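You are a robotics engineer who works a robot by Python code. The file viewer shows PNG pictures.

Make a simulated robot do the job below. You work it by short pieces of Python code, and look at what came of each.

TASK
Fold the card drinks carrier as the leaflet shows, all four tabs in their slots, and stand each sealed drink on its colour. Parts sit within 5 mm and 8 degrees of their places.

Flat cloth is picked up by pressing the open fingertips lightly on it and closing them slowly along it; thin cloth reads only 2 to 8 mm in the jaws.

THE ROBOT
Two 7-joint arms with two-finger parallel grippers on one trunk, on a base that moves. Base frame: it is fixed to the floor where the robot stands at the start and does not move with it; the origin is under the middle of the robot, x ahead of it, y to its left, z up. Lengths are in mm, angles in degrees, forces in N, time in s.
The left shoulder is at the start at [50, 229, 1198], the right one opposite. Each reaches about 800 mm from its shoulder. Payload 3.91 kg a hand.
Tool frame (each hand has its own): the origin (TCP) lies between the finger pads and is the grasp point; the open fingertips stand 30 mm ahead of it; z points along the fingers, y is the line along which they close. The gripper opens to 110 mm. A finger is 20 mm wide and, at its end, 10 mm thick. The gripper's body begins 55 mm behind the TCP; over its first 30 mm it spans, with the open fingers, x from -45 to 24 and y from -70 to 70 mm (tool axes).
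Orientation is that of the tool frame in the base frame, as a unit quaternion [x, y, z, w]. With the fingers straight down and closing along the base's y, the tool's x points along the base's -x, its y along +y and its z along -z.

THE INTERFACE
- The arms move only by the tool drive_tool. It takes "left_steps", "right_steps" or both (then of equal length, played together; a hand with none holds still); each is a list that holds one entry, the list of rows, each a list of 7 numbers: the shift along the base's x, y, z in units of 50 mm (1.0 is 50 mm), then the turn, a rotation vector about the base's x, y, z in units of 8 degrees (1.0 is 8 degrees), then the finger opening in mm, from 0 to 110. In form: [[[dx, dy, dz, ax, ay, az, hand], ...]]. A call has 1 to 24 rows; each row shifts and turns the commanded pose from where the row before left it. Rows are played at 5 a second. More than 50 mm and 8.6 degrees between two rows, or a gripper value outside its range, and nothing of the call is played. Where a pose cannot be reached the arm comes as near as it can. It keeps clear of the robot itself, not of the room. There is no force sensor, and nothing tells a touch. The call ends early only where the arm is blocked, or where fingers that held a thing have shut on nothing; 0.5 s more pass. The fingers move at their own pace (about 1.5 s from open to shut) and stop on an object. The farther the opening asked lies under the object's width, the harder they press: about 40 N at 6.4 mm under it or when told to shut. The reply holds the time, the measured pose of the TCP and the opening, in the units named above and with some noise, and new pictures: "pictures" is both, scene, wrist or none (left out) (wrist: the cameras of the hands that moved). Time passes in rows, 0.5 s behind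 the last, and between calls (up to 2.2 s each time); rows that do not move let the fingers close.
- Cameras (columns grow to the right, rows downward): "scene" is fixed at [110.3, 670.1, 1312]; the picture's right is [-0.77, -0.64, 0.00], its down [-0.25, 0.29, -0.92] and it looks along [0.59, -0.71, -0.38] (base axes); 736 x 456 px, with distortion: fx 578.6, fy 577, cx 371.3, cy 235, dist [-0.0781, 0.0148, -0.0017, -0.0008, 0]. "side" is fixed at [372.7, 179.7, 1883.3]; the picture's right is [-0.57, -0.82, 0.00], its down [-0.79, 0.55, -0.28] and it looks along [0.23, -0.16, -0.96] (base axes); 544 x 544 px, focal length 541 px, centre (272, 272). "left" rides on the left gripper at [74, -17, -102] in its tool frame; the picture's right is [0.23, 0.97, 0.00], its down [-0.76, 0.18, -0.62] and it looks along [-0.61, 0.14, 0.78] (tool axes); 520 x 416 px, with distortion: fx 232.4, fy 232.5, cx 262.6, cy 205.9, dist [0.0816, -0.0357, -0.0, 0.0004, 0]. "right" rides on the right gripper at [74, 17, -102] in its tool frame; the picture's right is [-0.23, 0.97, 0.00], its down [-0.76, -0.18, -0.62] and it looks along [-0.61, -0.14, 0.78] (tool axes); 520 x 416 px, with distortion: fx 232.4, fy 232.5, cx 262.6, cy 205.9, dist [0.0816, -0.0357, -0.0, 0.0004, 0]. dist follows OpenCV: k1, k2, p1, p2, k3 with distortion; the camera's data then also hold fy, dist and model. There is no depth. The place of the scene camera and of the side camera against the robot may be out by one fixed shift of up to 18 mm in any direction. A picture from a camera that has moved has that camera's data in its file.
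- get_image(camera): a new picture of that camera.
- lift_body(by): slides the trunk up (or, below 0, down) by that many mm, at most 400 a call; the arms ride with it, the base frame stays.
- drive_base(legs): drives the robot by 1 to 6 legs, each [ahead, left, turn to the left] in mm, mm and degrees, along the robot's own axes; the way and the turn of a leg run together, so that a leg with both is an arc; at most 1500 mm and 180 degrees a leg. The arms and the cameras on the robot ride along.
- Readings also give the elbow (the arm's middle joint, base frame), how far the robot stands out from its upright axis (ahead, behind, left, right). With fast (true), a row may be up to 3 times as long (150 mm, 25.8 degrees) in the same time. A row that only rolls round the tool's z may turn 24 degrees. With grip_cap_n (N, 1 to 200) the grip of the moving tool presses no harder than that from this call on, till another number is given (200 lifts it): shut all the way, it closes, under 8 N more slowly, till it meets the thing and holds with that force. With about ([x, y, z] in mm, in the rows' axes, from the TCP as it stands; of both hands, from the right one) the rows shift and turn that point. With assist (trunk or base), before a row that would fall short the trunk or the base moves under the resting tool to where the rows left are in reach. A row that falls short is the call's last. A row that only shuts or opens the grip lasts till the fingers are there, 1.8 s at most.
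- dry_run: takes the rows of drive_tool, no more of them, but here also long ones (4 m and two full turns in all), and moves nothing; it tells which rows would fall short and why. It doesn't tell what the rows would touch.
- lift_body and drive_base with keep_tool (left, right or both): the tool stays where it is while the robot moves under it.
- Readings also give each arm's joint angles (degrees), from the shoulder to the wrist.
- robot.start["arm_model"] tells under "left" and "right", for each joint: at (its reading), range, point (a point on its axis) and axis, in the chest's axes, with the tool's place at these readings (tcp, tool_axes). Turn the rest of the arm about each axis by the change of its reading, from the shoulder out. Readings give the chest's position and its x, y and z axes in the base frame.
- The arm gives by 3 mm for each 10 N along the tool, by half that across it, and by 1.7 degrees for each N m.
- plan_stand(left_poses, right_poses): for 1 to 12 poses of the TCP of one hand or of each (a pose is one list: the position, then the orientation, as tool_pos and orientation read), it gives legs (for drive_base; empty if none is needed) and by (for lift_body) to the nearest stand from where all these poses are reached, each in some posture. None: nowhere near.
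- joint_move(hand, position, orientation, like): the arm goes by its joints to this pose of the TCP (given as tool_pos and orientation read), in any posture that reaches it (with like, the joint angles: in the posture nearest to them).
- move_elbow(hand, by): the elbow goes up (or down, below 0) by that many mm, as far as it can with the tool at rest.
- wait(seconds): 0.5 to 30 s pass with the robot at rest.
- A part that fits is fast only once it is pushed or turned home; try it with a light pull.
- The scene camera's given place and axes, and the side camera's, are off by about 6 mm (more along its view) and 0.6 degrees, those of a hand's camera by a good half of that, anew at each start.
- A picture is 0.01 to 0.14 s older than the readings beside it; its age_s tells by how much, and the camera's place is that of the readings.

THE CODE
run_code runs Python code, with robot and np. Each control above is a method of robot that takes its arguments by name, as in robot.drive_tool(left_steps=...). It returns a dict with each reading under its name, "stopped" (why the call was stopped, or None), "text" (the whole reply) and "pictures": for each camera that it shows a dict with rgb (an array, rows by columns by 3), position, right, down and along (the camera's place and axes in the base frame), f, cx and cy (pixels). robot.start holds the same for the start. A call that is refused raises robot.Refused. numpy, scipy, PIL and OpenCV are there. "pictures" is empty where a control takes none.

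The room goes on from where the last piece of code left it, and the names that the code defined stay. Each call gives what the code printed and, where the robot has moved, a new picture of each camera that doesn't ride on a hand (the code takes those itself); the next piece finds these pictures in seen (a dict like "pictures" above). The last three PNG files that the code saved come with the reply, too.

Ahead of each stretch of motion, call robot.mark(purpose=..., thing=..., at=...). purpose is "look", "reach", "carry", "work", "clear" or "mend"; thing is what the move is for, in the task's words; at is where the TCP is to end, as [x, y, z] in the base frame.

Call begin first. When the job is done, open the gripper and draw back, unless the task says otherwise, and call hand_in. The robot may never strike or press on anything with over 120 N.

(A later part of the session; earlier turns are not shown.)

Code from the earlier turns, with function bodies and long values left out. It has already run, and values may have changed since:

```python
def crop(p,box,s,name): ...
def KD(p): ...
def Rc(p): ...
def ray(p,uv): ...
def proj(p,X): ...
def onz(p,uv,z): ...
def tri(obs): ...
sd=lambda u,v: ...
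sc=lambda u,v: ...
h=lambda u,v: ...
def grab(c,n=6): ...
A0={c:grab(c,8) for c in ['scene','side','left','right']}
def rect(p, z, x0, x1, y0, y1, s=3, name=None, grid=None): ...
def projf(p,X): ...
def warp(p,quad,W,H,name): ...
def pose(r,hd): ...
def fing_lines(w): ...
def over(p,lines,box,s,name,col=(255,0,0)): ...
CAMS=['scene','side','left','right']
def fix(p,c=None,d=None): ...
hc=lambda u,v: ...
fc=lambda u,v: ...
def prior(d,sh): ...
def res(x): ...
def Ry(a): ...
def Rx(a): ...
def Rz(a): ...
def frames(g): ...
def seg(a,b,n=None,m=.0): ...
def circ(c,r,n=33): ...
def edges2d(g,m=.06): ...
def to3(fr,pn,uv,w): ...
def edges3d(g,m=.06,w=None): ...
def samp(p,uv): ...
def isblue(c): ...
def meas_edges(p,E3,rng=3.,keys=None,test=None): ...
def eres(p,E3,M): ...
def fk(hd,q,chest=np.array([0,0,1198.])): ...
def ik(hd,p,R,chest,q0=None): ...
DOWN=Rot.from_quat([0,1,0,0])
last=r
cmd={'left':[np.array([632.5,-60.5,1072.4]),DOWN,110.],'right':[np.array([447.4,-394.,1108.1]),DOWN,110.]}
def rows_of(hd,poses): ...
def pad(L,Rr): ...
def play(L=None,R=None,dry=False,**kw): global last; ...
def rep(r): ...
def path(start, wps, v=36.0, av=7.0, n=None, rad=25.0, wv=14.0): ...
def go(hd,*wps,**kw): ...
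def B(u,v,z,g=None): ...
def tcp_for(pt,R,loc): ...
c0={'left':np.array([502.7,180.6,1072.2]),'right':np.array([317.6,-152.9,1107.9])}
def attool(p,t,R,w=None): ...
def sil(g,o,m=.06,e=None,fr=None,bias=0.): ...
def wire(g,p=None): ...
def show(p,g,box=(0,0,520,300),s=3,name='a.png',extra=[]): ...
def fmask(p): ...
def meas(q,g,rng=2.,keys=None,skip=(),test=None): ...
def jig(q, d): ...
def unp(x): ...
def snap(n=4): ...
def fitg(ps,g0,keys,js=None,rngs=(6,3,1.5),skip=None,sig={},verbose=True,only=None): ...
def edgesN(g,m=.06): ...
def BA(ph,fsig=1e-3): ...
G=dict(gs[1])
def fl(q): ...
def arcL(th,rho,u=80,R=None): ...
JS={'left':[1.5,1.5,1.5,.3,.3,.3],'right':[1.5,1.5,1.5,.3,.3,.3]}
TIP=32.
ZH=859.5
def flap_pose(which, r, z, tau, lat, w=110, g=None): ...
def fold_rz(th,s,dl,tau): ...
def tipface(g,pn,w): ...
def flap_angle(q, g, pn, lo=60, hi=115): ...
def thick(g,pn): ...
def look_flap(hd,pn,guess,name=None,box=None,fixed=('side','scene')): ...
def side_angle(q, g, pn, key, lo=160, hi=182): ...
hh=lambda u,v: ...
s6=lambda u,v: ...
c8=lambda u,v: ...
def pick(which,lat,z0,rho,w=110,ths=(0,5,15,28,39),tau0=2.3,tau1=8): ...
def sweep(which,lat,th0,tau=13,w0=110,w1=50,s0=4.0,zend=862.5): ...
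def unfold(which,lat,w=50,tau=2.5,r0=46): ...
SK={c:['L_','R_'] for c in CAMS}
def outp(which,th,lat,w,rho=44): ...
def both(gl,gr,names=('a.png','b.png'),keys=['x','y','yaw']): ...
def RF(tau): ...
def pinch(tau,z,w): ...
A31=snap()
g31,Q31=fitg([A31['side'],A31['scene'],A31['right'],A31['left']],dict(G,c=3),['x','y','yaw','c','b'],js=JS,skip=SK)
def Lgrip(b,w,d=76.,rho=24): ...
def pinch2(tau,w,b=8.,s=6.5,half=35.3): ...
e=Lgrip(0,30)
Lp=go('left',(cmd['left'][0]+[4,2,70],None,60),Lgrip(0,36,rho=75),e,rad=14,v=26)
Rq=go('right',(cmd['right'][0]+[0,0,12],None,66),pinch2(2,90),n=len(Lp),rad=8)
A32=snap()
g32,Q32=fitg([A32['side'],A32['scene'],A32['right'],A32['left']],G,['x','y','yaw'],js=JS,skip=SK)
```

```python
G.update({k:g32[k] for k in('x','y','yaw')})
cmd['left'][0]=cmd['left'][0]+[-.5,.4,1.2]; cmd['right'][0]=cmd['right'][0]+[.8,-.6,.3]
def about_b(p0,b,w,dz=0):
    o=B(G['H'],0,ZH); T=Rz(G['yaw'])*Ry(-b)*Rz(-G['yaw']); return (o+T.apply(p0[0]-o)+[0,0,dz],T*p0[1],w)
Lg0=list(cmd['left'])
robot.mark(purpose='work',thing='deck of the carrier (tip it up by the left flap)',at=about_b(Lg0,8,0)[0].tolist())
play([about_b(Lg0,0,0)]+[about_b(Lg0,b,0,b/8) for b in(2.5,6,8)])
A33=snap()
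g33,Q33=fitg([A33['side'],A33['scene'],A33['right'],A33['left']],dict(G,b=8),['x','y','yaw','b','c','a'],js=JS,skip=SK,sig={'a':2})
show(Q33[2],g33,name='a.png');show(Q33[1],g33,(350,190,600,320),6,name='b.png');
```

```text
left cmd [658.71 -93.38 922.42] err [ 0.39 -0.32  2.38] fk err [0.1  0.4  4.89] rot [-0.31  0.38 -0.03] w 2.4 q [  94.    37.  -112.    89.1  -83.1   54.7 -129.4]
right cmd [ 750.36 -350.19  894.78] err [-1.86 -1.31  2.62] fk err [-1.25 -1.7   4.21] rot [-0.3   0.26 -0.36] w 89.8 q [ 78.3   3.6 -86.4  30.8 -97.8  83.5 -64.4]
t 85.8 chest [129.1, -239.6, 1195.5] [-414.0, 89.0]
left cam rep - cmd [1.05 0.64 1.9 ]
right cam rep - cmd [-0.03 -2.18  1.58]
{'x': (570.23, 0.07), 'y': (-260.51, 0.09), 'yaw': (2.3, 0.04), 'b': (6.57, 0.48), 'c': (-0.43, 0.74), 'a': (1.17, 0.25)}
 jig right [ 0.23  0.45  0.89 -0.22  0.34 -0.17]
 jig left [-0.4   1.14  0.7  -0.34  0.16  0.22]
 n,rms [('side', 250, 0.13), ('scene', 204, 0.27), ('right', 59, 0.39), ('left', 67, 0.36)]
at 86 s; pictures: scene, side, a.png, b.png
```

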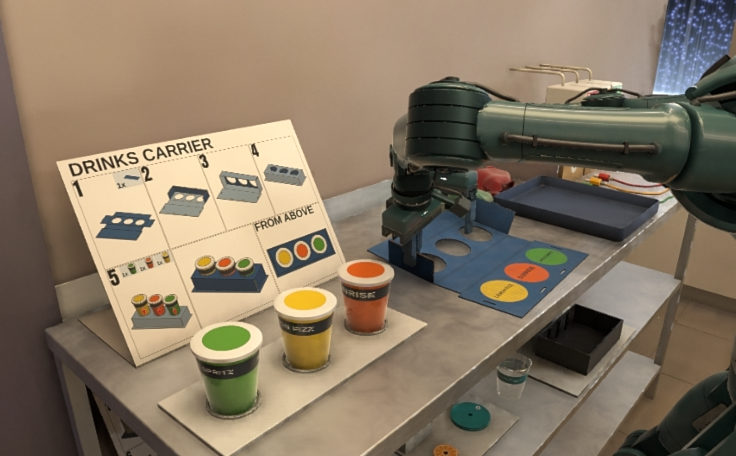

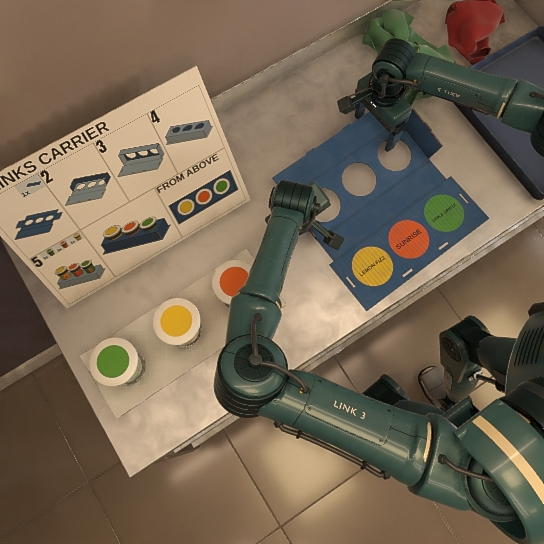

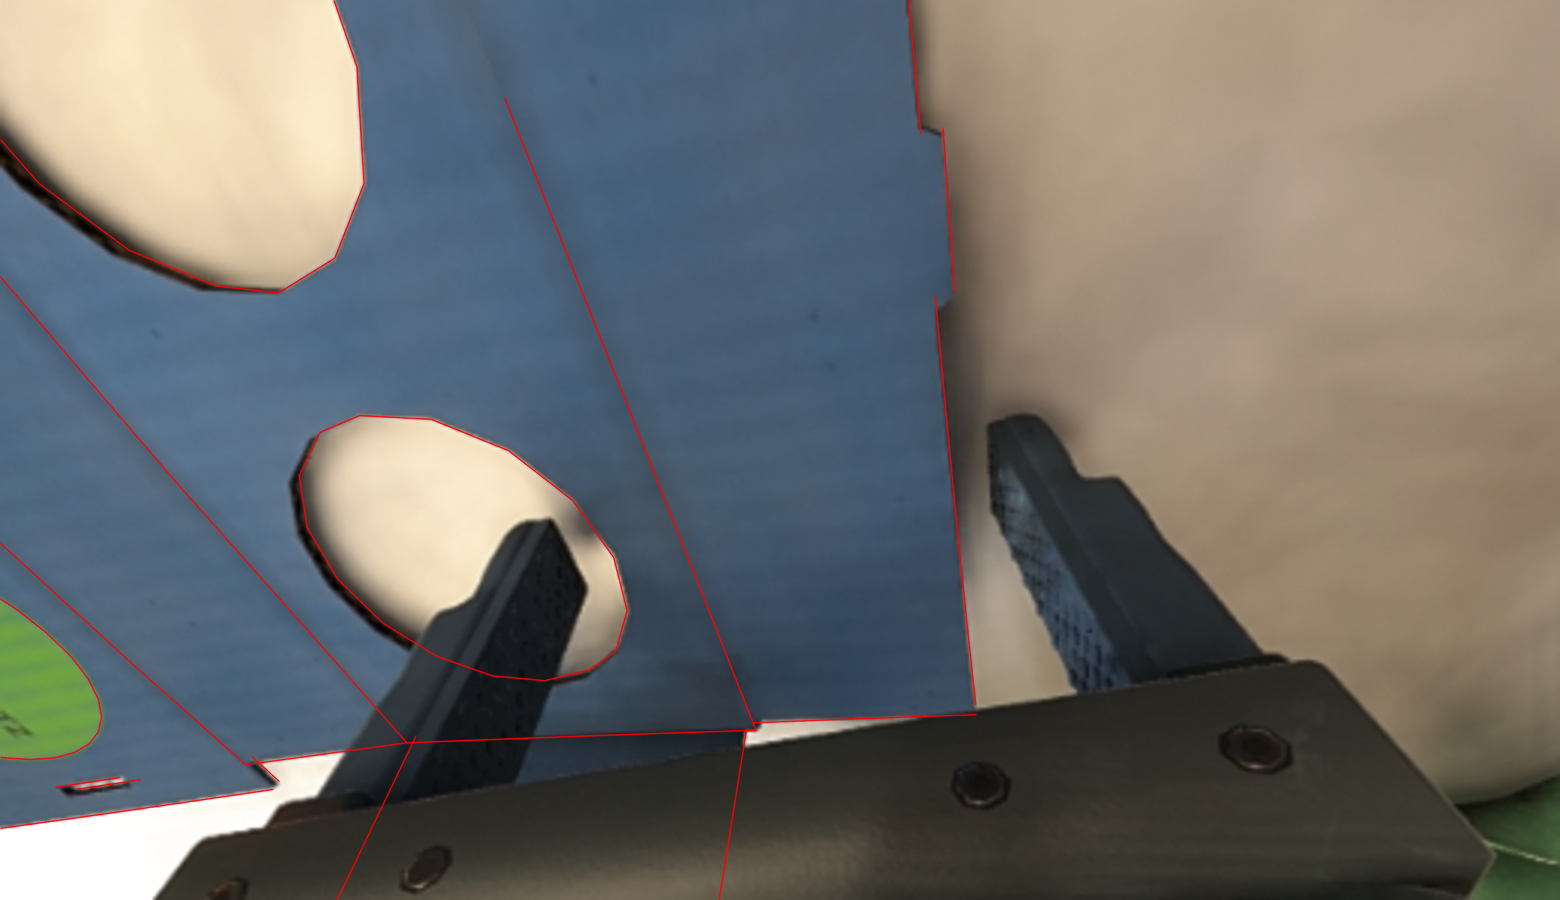

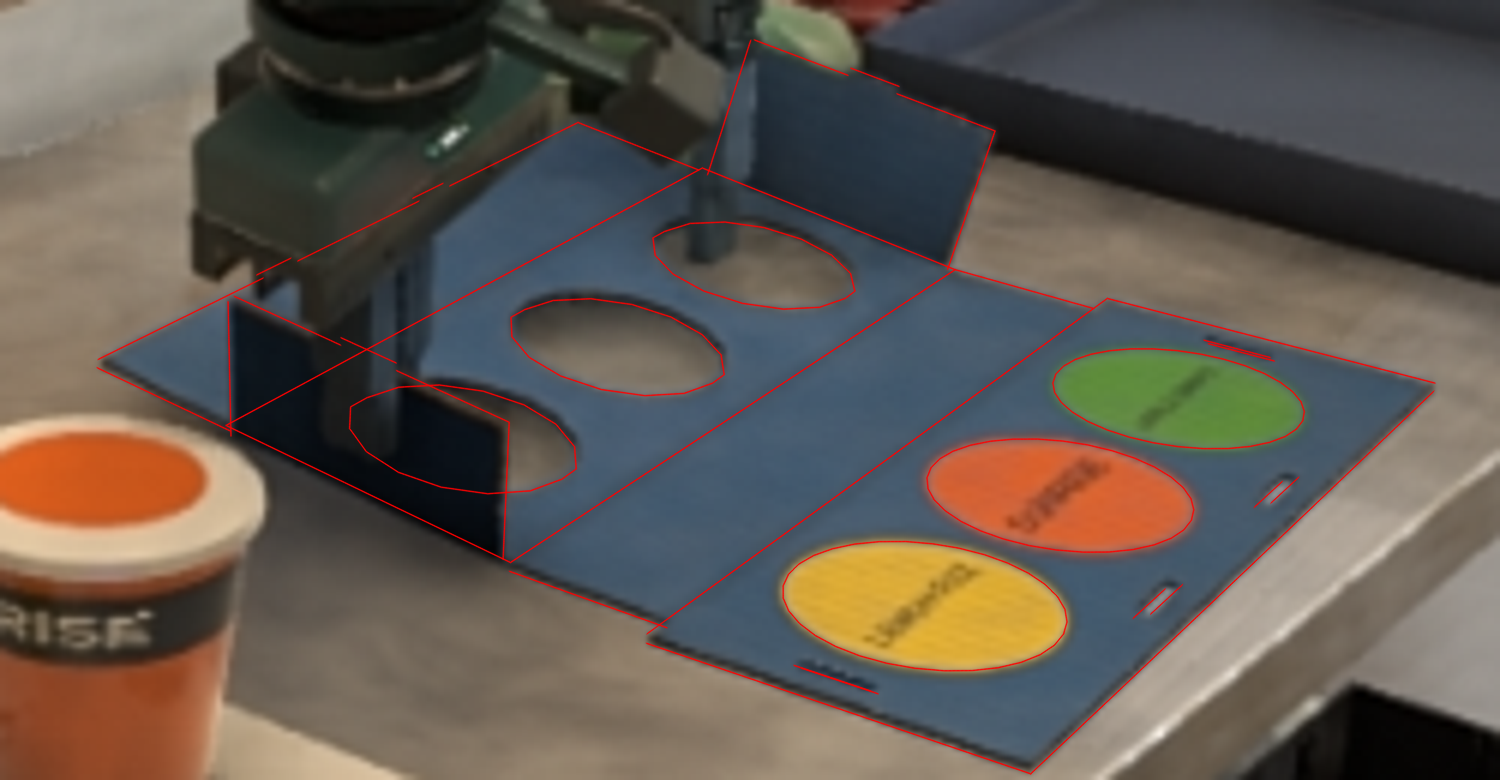

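```python
G.update({k:g33[k] for k in('x','y','yaw')})
def pz(t,w): p=pinch2(t,w); return (p[0]+[0,0,-.7],p[1],w)
Rt=[pz(t,45) for t in(0,-4,-10,-17,-24,-31,-38,-43,-46)]
robot.mark(purpose='work',thing='long flap of the carrier (fold up)',at=Rt[-1][0].tolist())
play(None,[pz(2,80),pz(2,45)]+Rt,grip_cap_n=18)
A34=snap()
g34,Q34=fitg([A34['side'],A34['scene'],attool(A34['right'],cmd['right'][0],cmd['right'][1],last['right_grip_width']),A34['left']],dict(g33,c=60),['x','y','yaw','b','c','a'],js=JS,skip=SK,sig={'a':2})
show(Q34[2],g34,name='a.png');show(Q34[1],g34,(350,170,600,320),6,name='b.png');
```

```text
left cmd [658.71 -93.38 922.42] err [-0.41 -1.62  1.38] fk err [0.25 0.31 5.32] rot [ 0.04  0.14 -0.09] w 2.4 q [  94.2   37.  -112.2   89.4  -83.6   54.5 -129.1]
right cmd [ 720.74 -349.65  912.63] err [-1.94 -0.75  1.47] fk err [-1.12 -0.77  4.3 ] rot [ 0.16  0.38 -0.2 ] w 62.8 q [  74.2   31.   -95.9   94.  -151.1   61.9   -9.7]
t 89.7 chest [129.1, -239.7, 1195.5] [-414.0, 89.0]
left cam rep - cmd [ 0.75 -1.96  1.4 ]
right cam rep - cmd [-0.16 -1.22  1.79]
{'x': (569.58, 0.08), 'y': (-260.91, 0.11), 'yaw': (2.12, 0.05), 'b': (6.01, 0.49), 'c': (62.34, 0.33), 'a': (1.65, 0.3)}
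 jig right [-1.48  0.86 -0.9  -0.06  0.02  0.14]
 jig left [-0.44  0.05  0.85  0.06  0.04  0.14]
 n,rms [('side', 228, 0.16), ('scene', 176, 0.28), ('right', 22, 0.34), ('left', 45, 0.43)]
at 90 s; pictures: scene, side, a.png, b.png
```

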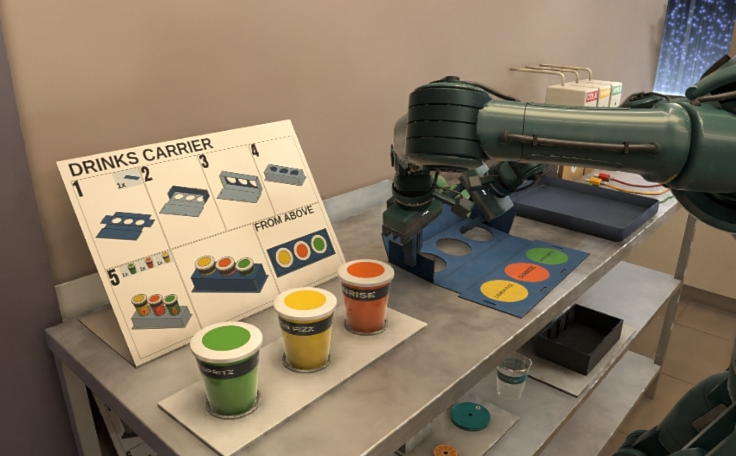

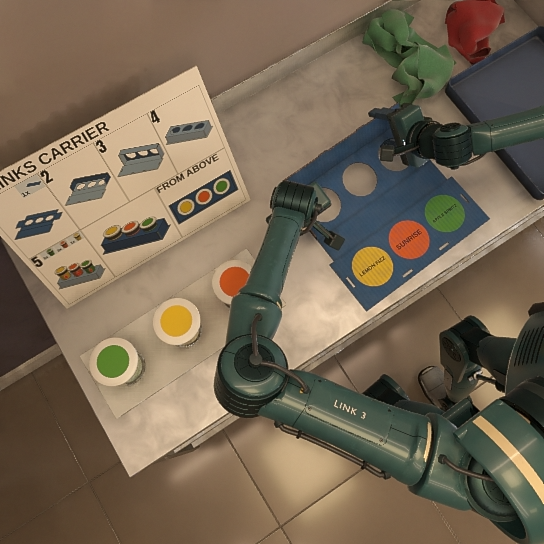

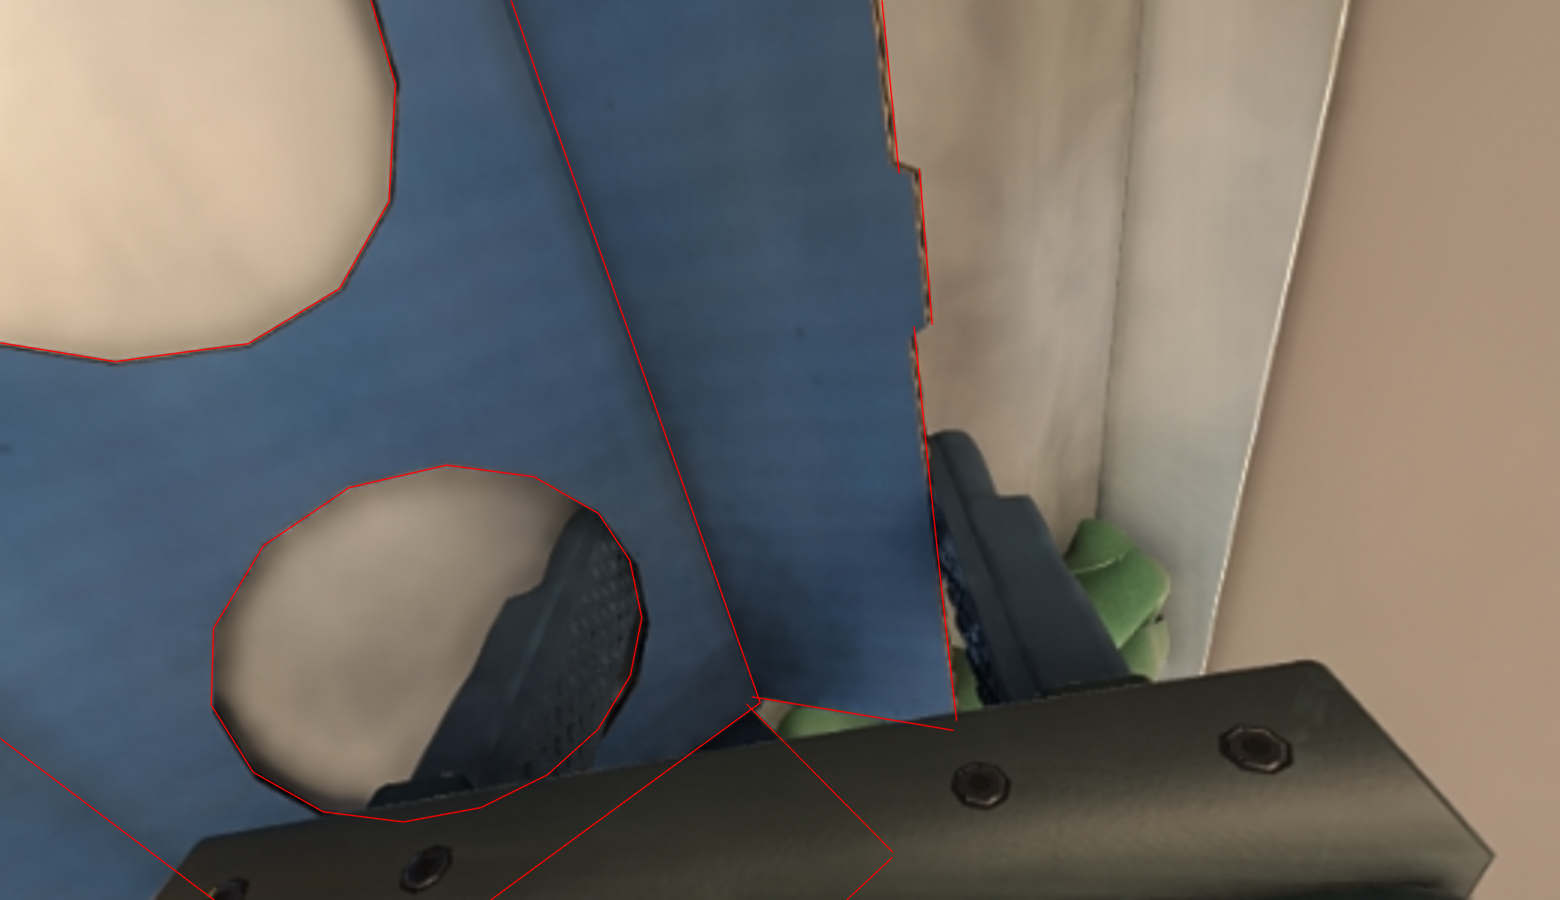

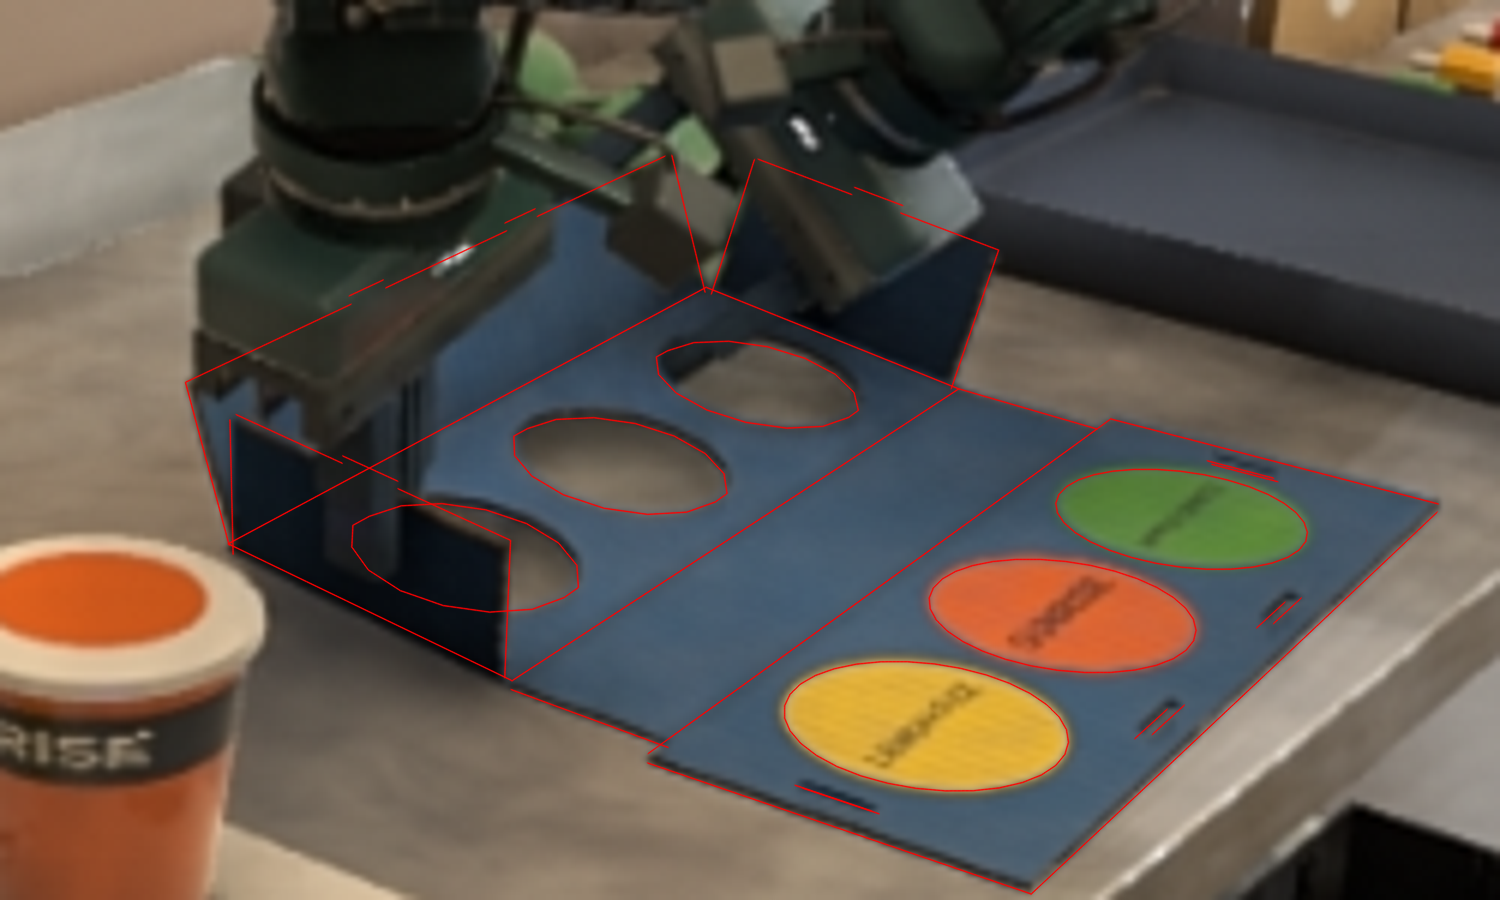

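```python
G.update({k:g34[k] for k in('x','y','yaw')})
p0,R0,_=cmd['left']
hov=flap_pose('L',-18,873,0,78,80)
Lp=[(p0,R0,24)]+path([p0,R0,24],[(p0+R0.apply([0,0,-50]),R0,36),flap_pose('L',-20,938,0,80,78),hov],rad=14,v=28)
robot.mark(purpose='reach',thing='deck of the carrier (to pin it)',at=hov[0].tolist())
play(Lp)
up=lambda p,d:(p[0]+d,p[1],p[2])
Rq=[pz(t,45) for t in(-43,-37,-30,-26)]+[up(pz(-26,74),[1,0,1])]
play(None,Rq)
e=flap_pose('F',55,873,3,-90,110)
robot.mark(purpose='reach',thing='long flap of the carrier',at=e[0].tolist())
Rq=go('right',up(pz(-12,92),[2,0,5]),e,n=6,rad=5)
play([tuple(cmd['left'])]*2+go('left',flap_pose('L',-18,861-11,0,78,80),n=4),Rq,grip_cap_n=200)
A35=snap()
g35,Q35=fitg([A35['side'],A35['scene'],A35['right']],dict(G,c=29),['x','y','yaw','c'],js=JS,skip=SK)
print(flap_angle(Q35[2],g35,'front',15,50))
show(Q35[2],g35,name='a.png');show(Q35[1],g35,(350,170,600,320),6,name='b.png');
```

```text
left cmd [ 644.12 -165.95  905.  ] err [-0.42  1.15  0.  ] fk err [0.74 1.68 4.45] rot [-0.12  0.11  0.06] w 78.3 q [  93.9   17.2 -114.9   78.   -80.8   67.7 -119.7]
right cmd [ 720.74 -349.65  912.63] err [-2.14 -0.65  1.47] fk err [-1.8  -0.35  4.08] rot [ 0.16  0.38 -0.2 ] w 62.7 q [  74.1   31.   -95.8   94.1 -151.1   62.    -9.6]
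t 92.3 chest [129.3, -239.7, 1195.2] [-414.0, 89.0]
left cmd [ 644.12 -165.95  905.  ] err [-0.52  1.25  0.3 ] fk err [0.74 1.35 4.87] rot [-0.23  0.11  0.06] w 78.3 q [  93.9   17.3 -114.8   78.1  -80.8   67.6 -119.7]
right cmd [ 735.17 -349.98  908.92] err [-0.67 -0.82  0.18] fk err [-0.45 -0.06  4.99] rot [-0.01  0.09 -0.29] w 73.6 q [  78.3   24.7  -92.9   78.1 -121.4   65.4  -30.7]
t 93.9 chest [129.2, -239.7, 1195.1] [-414.0, 89.0]
left cmd [ 644.12 -165.95  882.  ] err [-1.42  0.55 11.2 ] fk err [ 1.77  0.96 14.02] rot [0.   0.   0.06] w 78.3 q [  92.3   16.6 -115.2   76.7  -81.6   66.7 -119.9]
right cmd [ 733.93 -344.88  907.83] err [-1.93 -1.92  0.27] fk err [-0.05 -1.02  2.82] rot [-0.03 -0.16 -0.34] w 107.5 q [ 79.4   7.6 -87.8  40.5 -95.9  85.2 -58.9]
t 96.2 chest [126.5, -240.0, 1194.1] [-414.0, 89.0]
left cam rep - cmd [ 0.8  -0.22 11.4 ]
right cam rep - cmd [-1.39 -3.79 -0.11]
{'x': (570.95, 0.09), 'y': (-261.56, 0.1), 'yaw': (2.33, 0.04), 'c': (31.64, 0.52)}
 jig right [ 0.71  0.13  1.68  0.2  -0.46 -0.11]
 n,rms [('side', 207, 0.16), ('scene', 228, 0.4), ('right', 83, 0.23)]
(31.085221206963613, 0.25583043694496155)
at 96 s; pictures: scene, side, a.png, b.png
```

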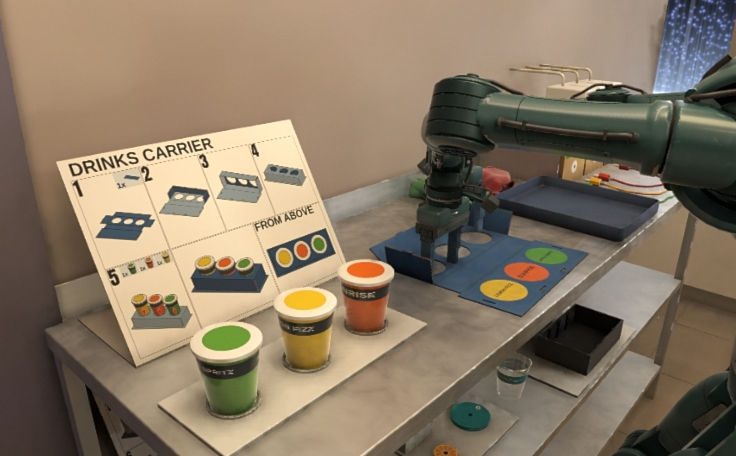

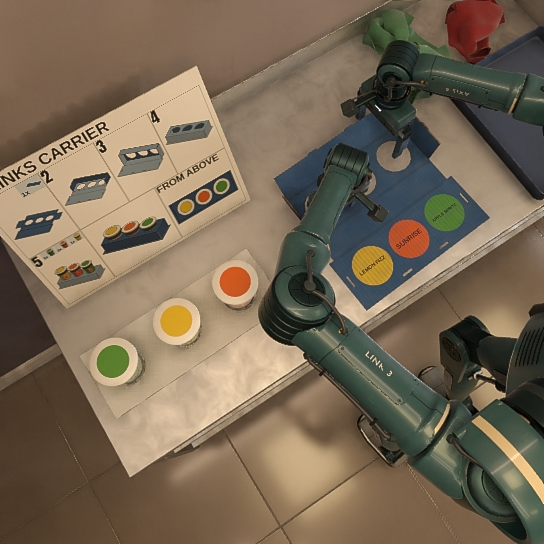

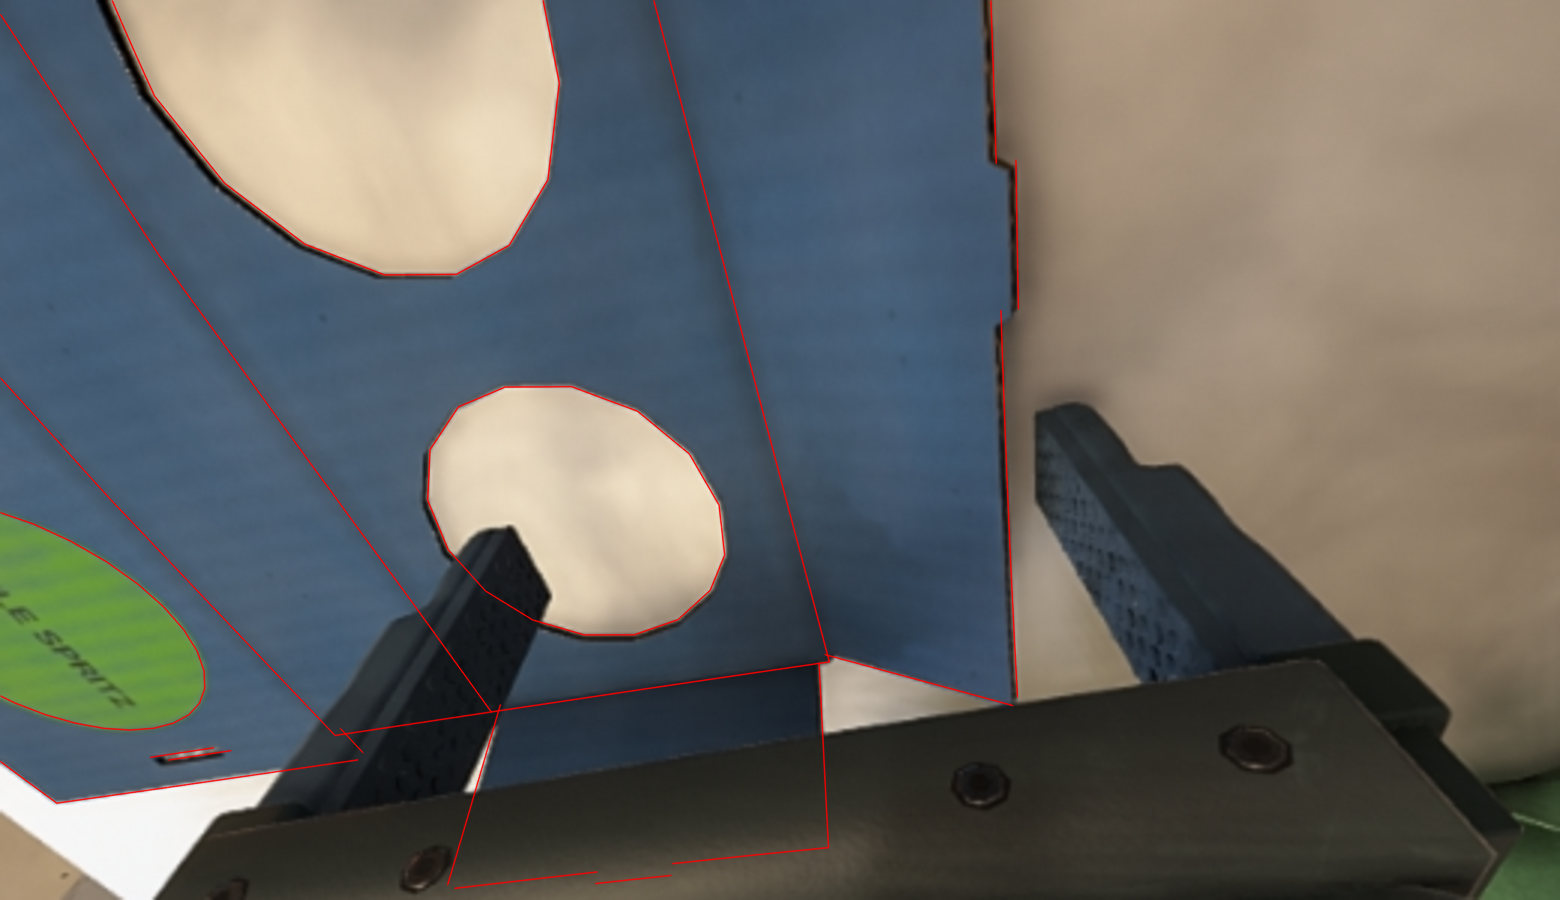

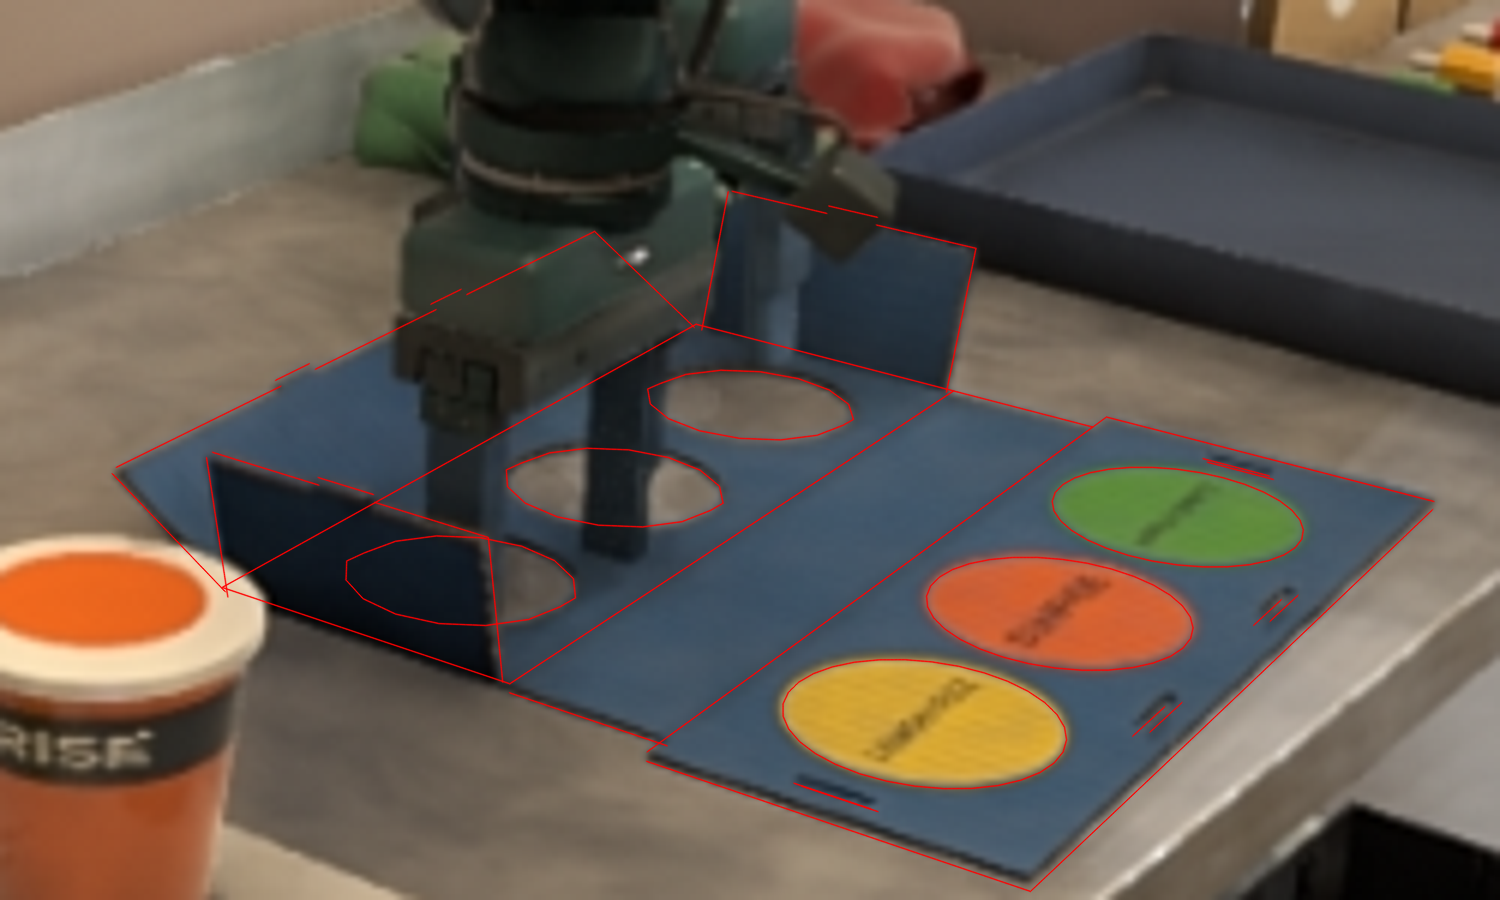

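```python
G.update({k:g35[k] for k in('x','y','yaw')})
pr=[(31,10,0,5,110),(34,9.5,2.5,6,110),(42,9,3,7,110),(54,8,3.5,8,110),(68,7,4,8,110),(82,5,5,8,104),(94,5,5,8,94)]
Rq=[flap_pose('F',*fold_rz(t,s,dl,ta),ta,-90,w) for t,s,dl,ta,w in pr]
robot.mark(purpose='work',thing='long flap of the carrier (fold and press the crease)',at=flap_pose('F',-46,862.5,2.5,-90,50)[0].tolist())
play(None,Rq)
A36=snap(2)
g36,Q36=fitg([A36['side'],A36['right']],dict(G,c=90),['x','y','yaw'],js={'right':[3,3,3,.5,.5,.5]},skip={c:['L_','R_','front'] for c in CAMS},rngs=(9,5,3,1.5))
g36['c']=flap_angle(Q36[1],g36,'front',65,105)[0]; print(g36['c'])
show(Q36[1],g36,name='a.png');
```

```text
left cmd [ 644.12 -165.95  882.  ] err [-0.32 -1.25 10.7 ] fk err [ 1.4  -1.49 13.74] rot [ 0.   -0.11 -0.52] w 80.8 q [  92.2   16.3 -115.1   76.6  -81.7   66.7 -120.2]
right cmd [ 690.28 -346.78  941.14] err [-1.88 -0.72  0.06] fk err [ 0.31 -0.62  2.72] rot [-0.02  0.11 -0.3 ] w 93.8 q [ 81.3  14.9 -86.5  56.7 -92.6  92.8 -50.4]
t 98.2 chest [126.5, -240.4, 1194.1] [-414.0, 89.0]
left cam rep - cmd [ 0.8  -1.52 11.3 ]
right cam rep - cmd [ 1.43 -2.32 -0.88]
{'x': (554.1, 0.1), 'y': (-251.75, 0.11), 'yaw': (-4.87, 0.06)}
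 jig right [-1.54  1.26  6.46 -1.09  0.62 -3.07]
 n,rms [('side', 175, 0.2), ('right', 17, 1.27)]
104.5815060823349
at 98 s; pictures: scene, side, a.png
```

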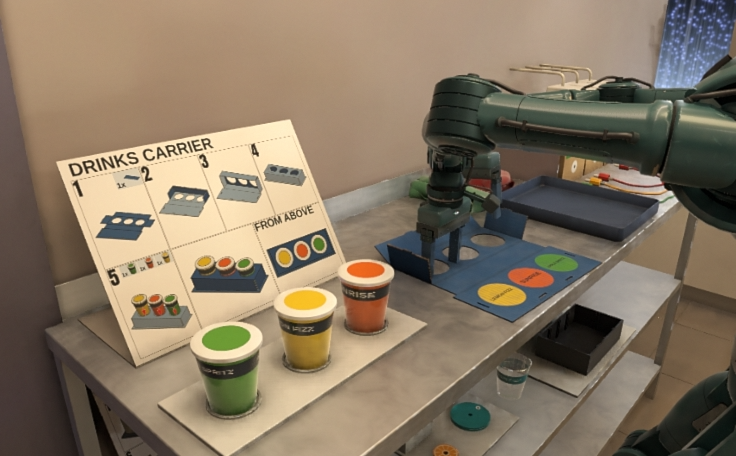

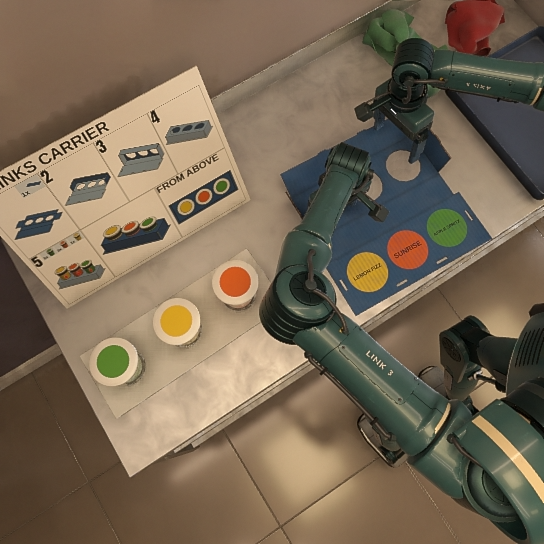

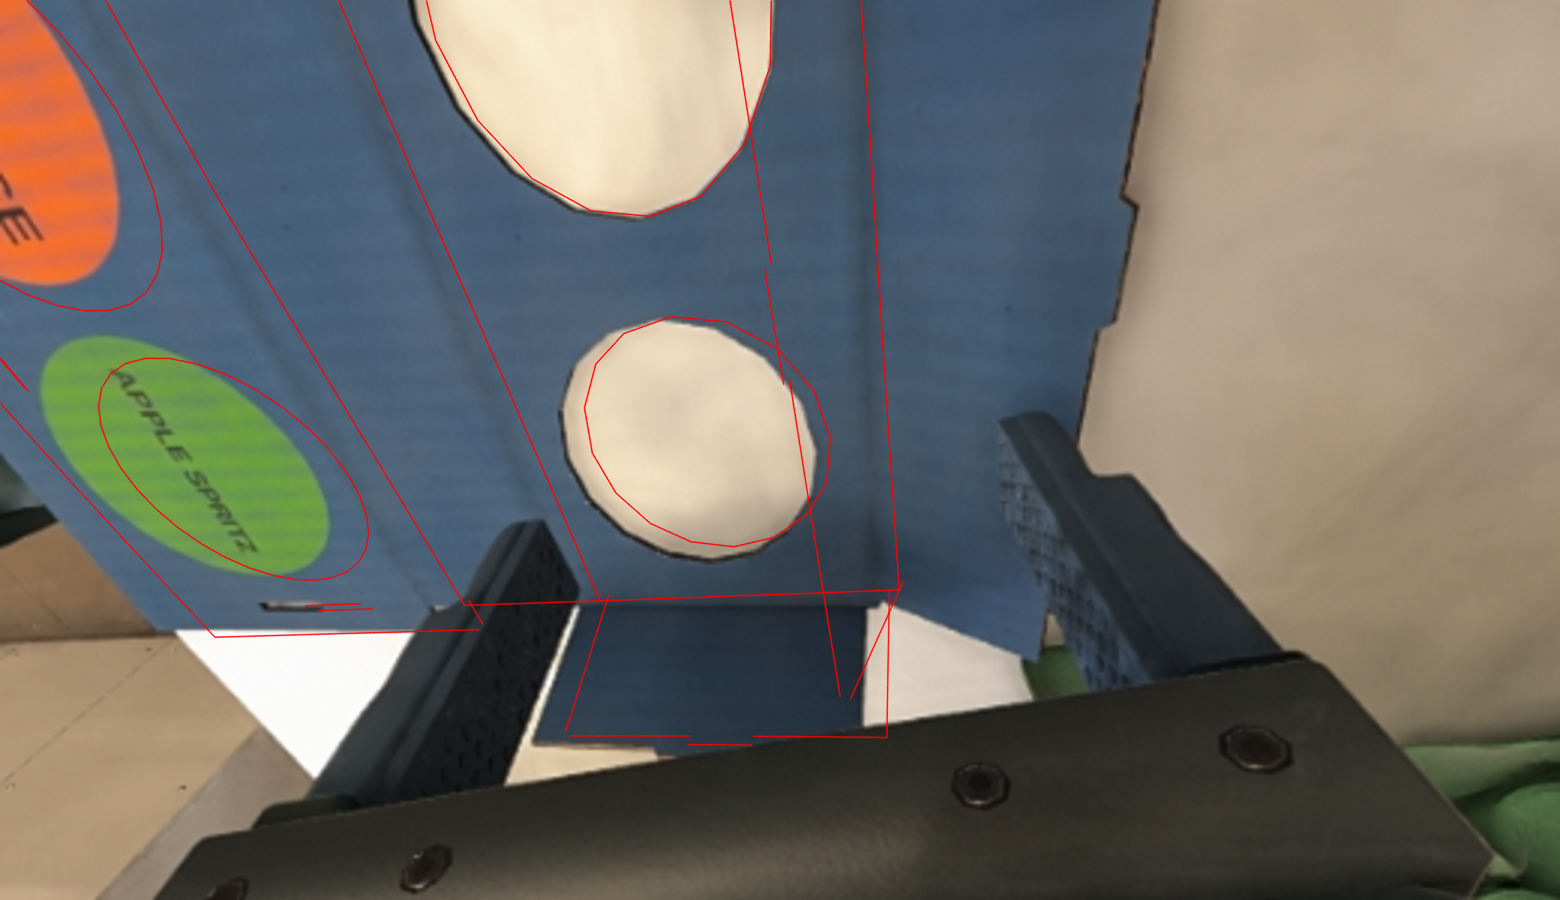

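```python
A36=snap()
g36,Q36=fitg([A36['side'],A36['scene']],dict(g36,c=38),['x','y','yaw','c'],skip=SK)
g36,Q36=fitg([A36['side'],A36['scene'],A36['right']],g36,['x','y','yaw','c'],js=JS,skip=SK)
G.update({k:g36[k] for k in('x','y','yaw','c')})
# extent of the camera box in the tool frame, from the first pictures
q0=fix(A0['side'])
for uv in((243,391),(256,378),(270,388),(261,403),(251,400)):
    print([DOWN.inv().apply(onz(q0,uv,z)-c0['left']).round(0) for z in(1170,1200)])
def boxes(hd,w):
    cy=-17 if hd=='left' else 17
    b=[((-24,24),(-57,57),(-125,-55)),((-47,-24),(-25,25),(-125,-60)),((-42,42),(-42,42),(-160,-120)),((-55,55),(-55,55),(-245,-155)),((62,105),(cy*1.2-19,cy*1.2+19),(-130,-90)),((40,80),(cy*.8-10,cy*.8+10),(-140,-110))]
    for s in(1,-1):
        b+=[((-10,10),tuple(sorted((s*w/2,s*(w/2+10)))),(0,32)),((-11,11),tuple(sorted((s*w/2,s*(w/2+16)))),(-70,6))]
    return np.array(b,float)
def hpts(hd,p,n=5):
    B_=boxes(hd,p[2]); t=np.linspace(0,1,n); U=np.stack(np.meshgrid(t,t,t),-1).reshape(-1,3)
    return p[0]+p[1].apply(np.concatenate([b[:,0]+U*(b[:,1]-b[:,0]) for b in B_]))
def hdist(hd,p,X):
    B_=boxes(hd,p[2]); x=p[1].inv().apply(X-p[0]); d=np.maximum(B_[:,None,:,0]-x[None],x[None]-B_[:,None,:,1])
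    return (np.linalg.norm(np.maximum(d,0),axis=2)+np.minimum(d.max(2),0)).min(1)
def clear(L,R):
    (L,R),n=pad(L or [tuple(cmd['left'])],R or [tuple(cmd['right'])])
    print('hands',[int(min(hdist('left',l,hpts('right',r)).min(),hdist('right',r,hpts('left',l)).min())) for l,r in zip(L,R)])
    print('lowest',[int(min(hpts('left',l)[:750,2].min(),hpts('right',r)[:750,2].min())) for l,r in zip(L,R)])
def lpin(u,v,z,lean,w=85,g=None):
    g=g or G; R=Rz(g['yaw'])*Ry(-lean)*DOWN; return (tcp_for(B(u,v,z,g),R,[10,0,TIP]),R,w)
Lp=go('left',(cmd['left'][0]+[0,-4,30],),lpin(80,10,885,42),lpin(80,0,866,46),rad=14)
Rq=[tuple(cmd['right'])]*2+go('right',flap_pose('F',52,905,3,-50,110),flap_pose('F',52,876,3,-22,110),n=len(Lp)-2,rad=10)
clear(Lp,Rq); play(Lp,Rq,dry=True)
for p in(Lp[-1],lpin(80,0,866,35)): print(ik('left',p[0],p[1],np.array([128,-240,1194.]),last['left_joint angles']))
pr=[(38,13,0,4,110),(44,12,3,5,110),(56,10,4,6,106),(72,8,5,8,92),(90,5,5,8,76),(110,5,5,8,60),(130,4,5,8,44),(148,3,4.5,8,28),(162,2,4.5,8,16),(170,1.5,5,7,14)]
Rs=[flap_pose('F',*fold_rz(t,s,dl,ta),ta,-22,w) for t,s,dl,ta,w in pr]+[flap_pose('F',-46,862,6,-22,14)]
clear([lpin(80,0,861,46)],Rs); play([Lp[-1]],[Rq[-1]]+Rs,dry=True)
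show(Q36[2],g36,name='a.png');
```

```text
left cam rep - cmd [ 0.8  -1.52 11.3 ]
right cam rep - cmd [ 1.43 -2.32 -0.88]
{'x': (554.03, 0.08), 'y': (-251.76, 0.09), 'yaw': (-4.85, 0.04), 'c': (29.83, 0.51)}
 n,rms [('side', 207, 0.21), ('scene', 243, 0.23)]
{'x': (554.04, 0.08), 'y': (-251.72, 0.09), 'yaw': (-4.83, 0.04), 'c': (31.76, 0.37)}
 jig right [ 0.65  0.7   0.88 -0.16 -0.18 -0.08]
 n,rms [('side', 207, 0.2), ('scene', 243, 0.27), ('right', 123, 0.29)]
[array([ 71.,  -4., -98.]), array([  74.,   -4., -128.])]
[array([ 67., -27., -98.]), array([  69.,  -26., -128.])]
[array([ 88., -35., -98.]), array([  90.,  -34., -128.])]
[array([ 97., -15., -98.]), array([  98.,  -14., -128.])]
[array([ 87.,  -6., -98.]), array([  88.,   -6., -128.])]
hands [20, 17, 35, 32, 40, 21, 4, -3, 2, 10]
lowest [950, 965, 963, 959, 955, 946, 931, 916, 895, 882]
DRY every row is in reach
(array([  84.36,   10.28, -115.31,  101.18, -150.15,   73.15,  -72.01]), np.float64(0.003408456256719685))
(array([  88.81,    9.67, -114.63,   96.65, -132.77,   66.42,  -80.5 ]), np.float64(0.0029699524412720984))
hands [10, 10, 10, 15, 18, 16, 12, 11, 10, 7, 6]
lowest [877, 877, 877, 877, 877, 877, 877, 877, 877, 877, 877]
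DRY every row is in reach
at 98 s; pictures: scene, side, a.png
```

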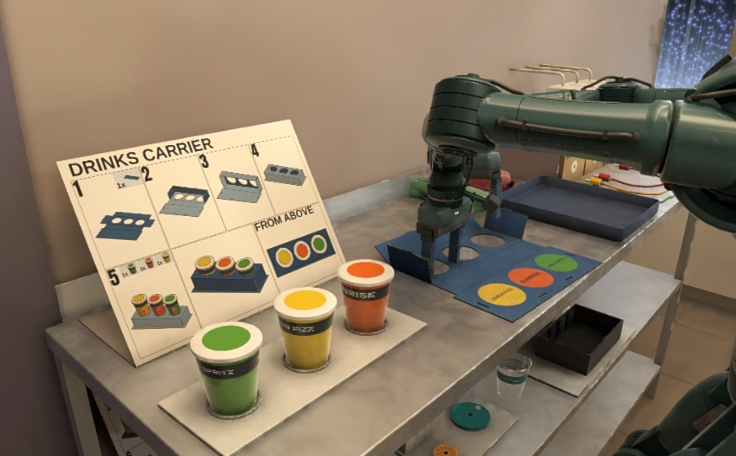

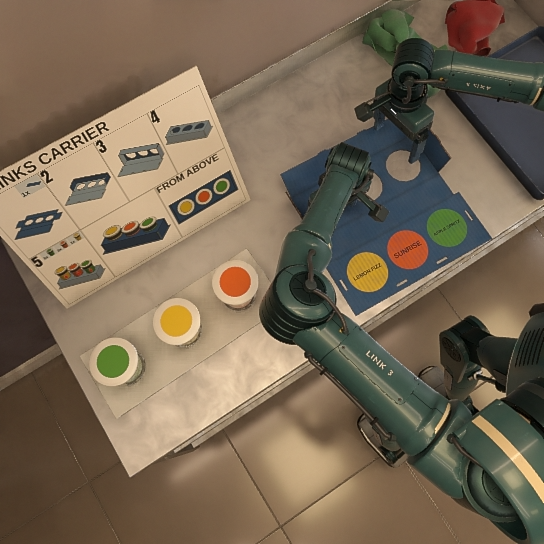

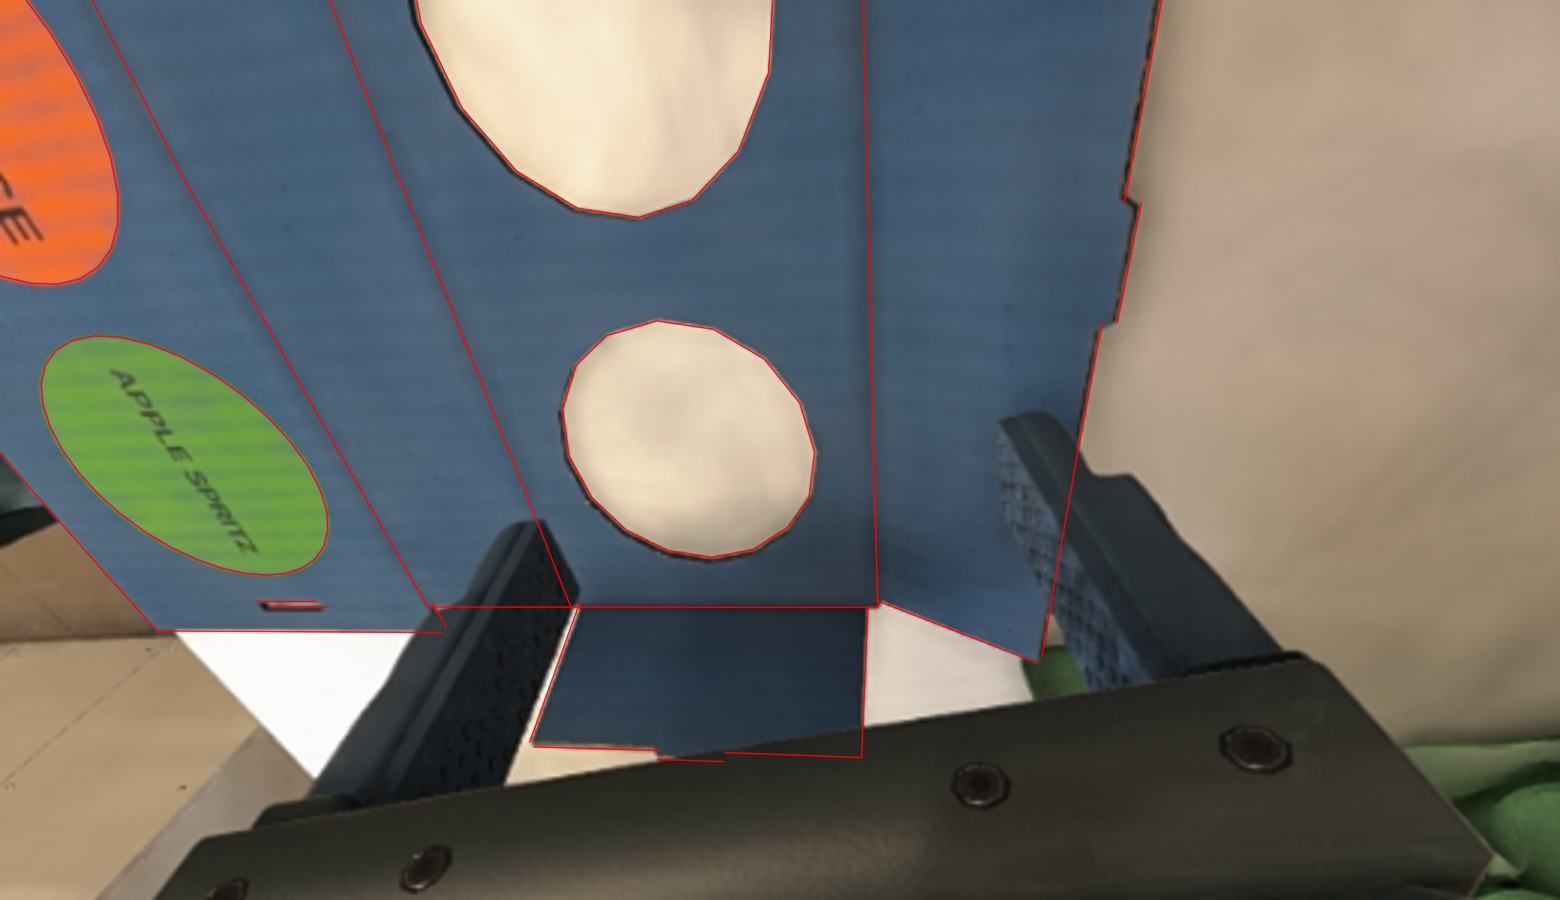

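```python
Lp=go('left',(cmd['left'][0]+[-4,-4,28],),lpin(62,20,885,38),lpin(70,0,866,44),lpin(72,0,861-7,44),rad=12,n=11)
Rq=go('right',flap_pose('F',54,905,3,-30,110),flap_pose('F',52,876,3,-12,110),n=7,rad=10)
clear(Lp,Rq); play(Lp,Rq,dry=True)
pr=[(32,11,0,4,110),(36,11,3,4,110),(45,10,4,5,110),(58,9,5,6,104),(74,8,5,8,90),(92,6,5,8,74),(111,5,5,8,58),(130,4,5,8,42),(148,3,4.5,8,26),(162,2,4.5,8,14),(170,1.5,5,7,14)]
Rs=[flap_pose('F',*fold_rz(t,s,dl,ta),ta,-12,w) for t,s,dl,ta,w in pr]+[flap_pose('F',-46,861,6,-12,14)]
clear([lpin(70,0,861,44)],Rs); clear([lpin(70,0,861,44)],[(p[0],p[1],min(110,p[2]+30)) for p in Rs[:-1]]); play([Lp[-1]],[Rq[-1]]+Rs,dry=True)
```

```text
hands [15, 21, 18, 23, 13, 6, 9, 12, 14, 22, 24]
lowest [948, 964, 962, 960, 957, 953, 941, 929, 906, 884, 875]
DRY every row is in reach
hands [21, 20, 21, 22, 26, 28, 27, 25, 22, 17, 13, 12]
lowest [882, 882, 882, 882, 882, 882, 882, 882, 882, 882, 882, 882]
hands [21, 20, 21, 21, 18, 15, 17, 21, 20, 17, 13]
lowest [882, 882, 882, 882, 882, 882, 882, 882, 882, 882, 882]
DRY every row is in reach
at 98 s; pictures: scene, side
```

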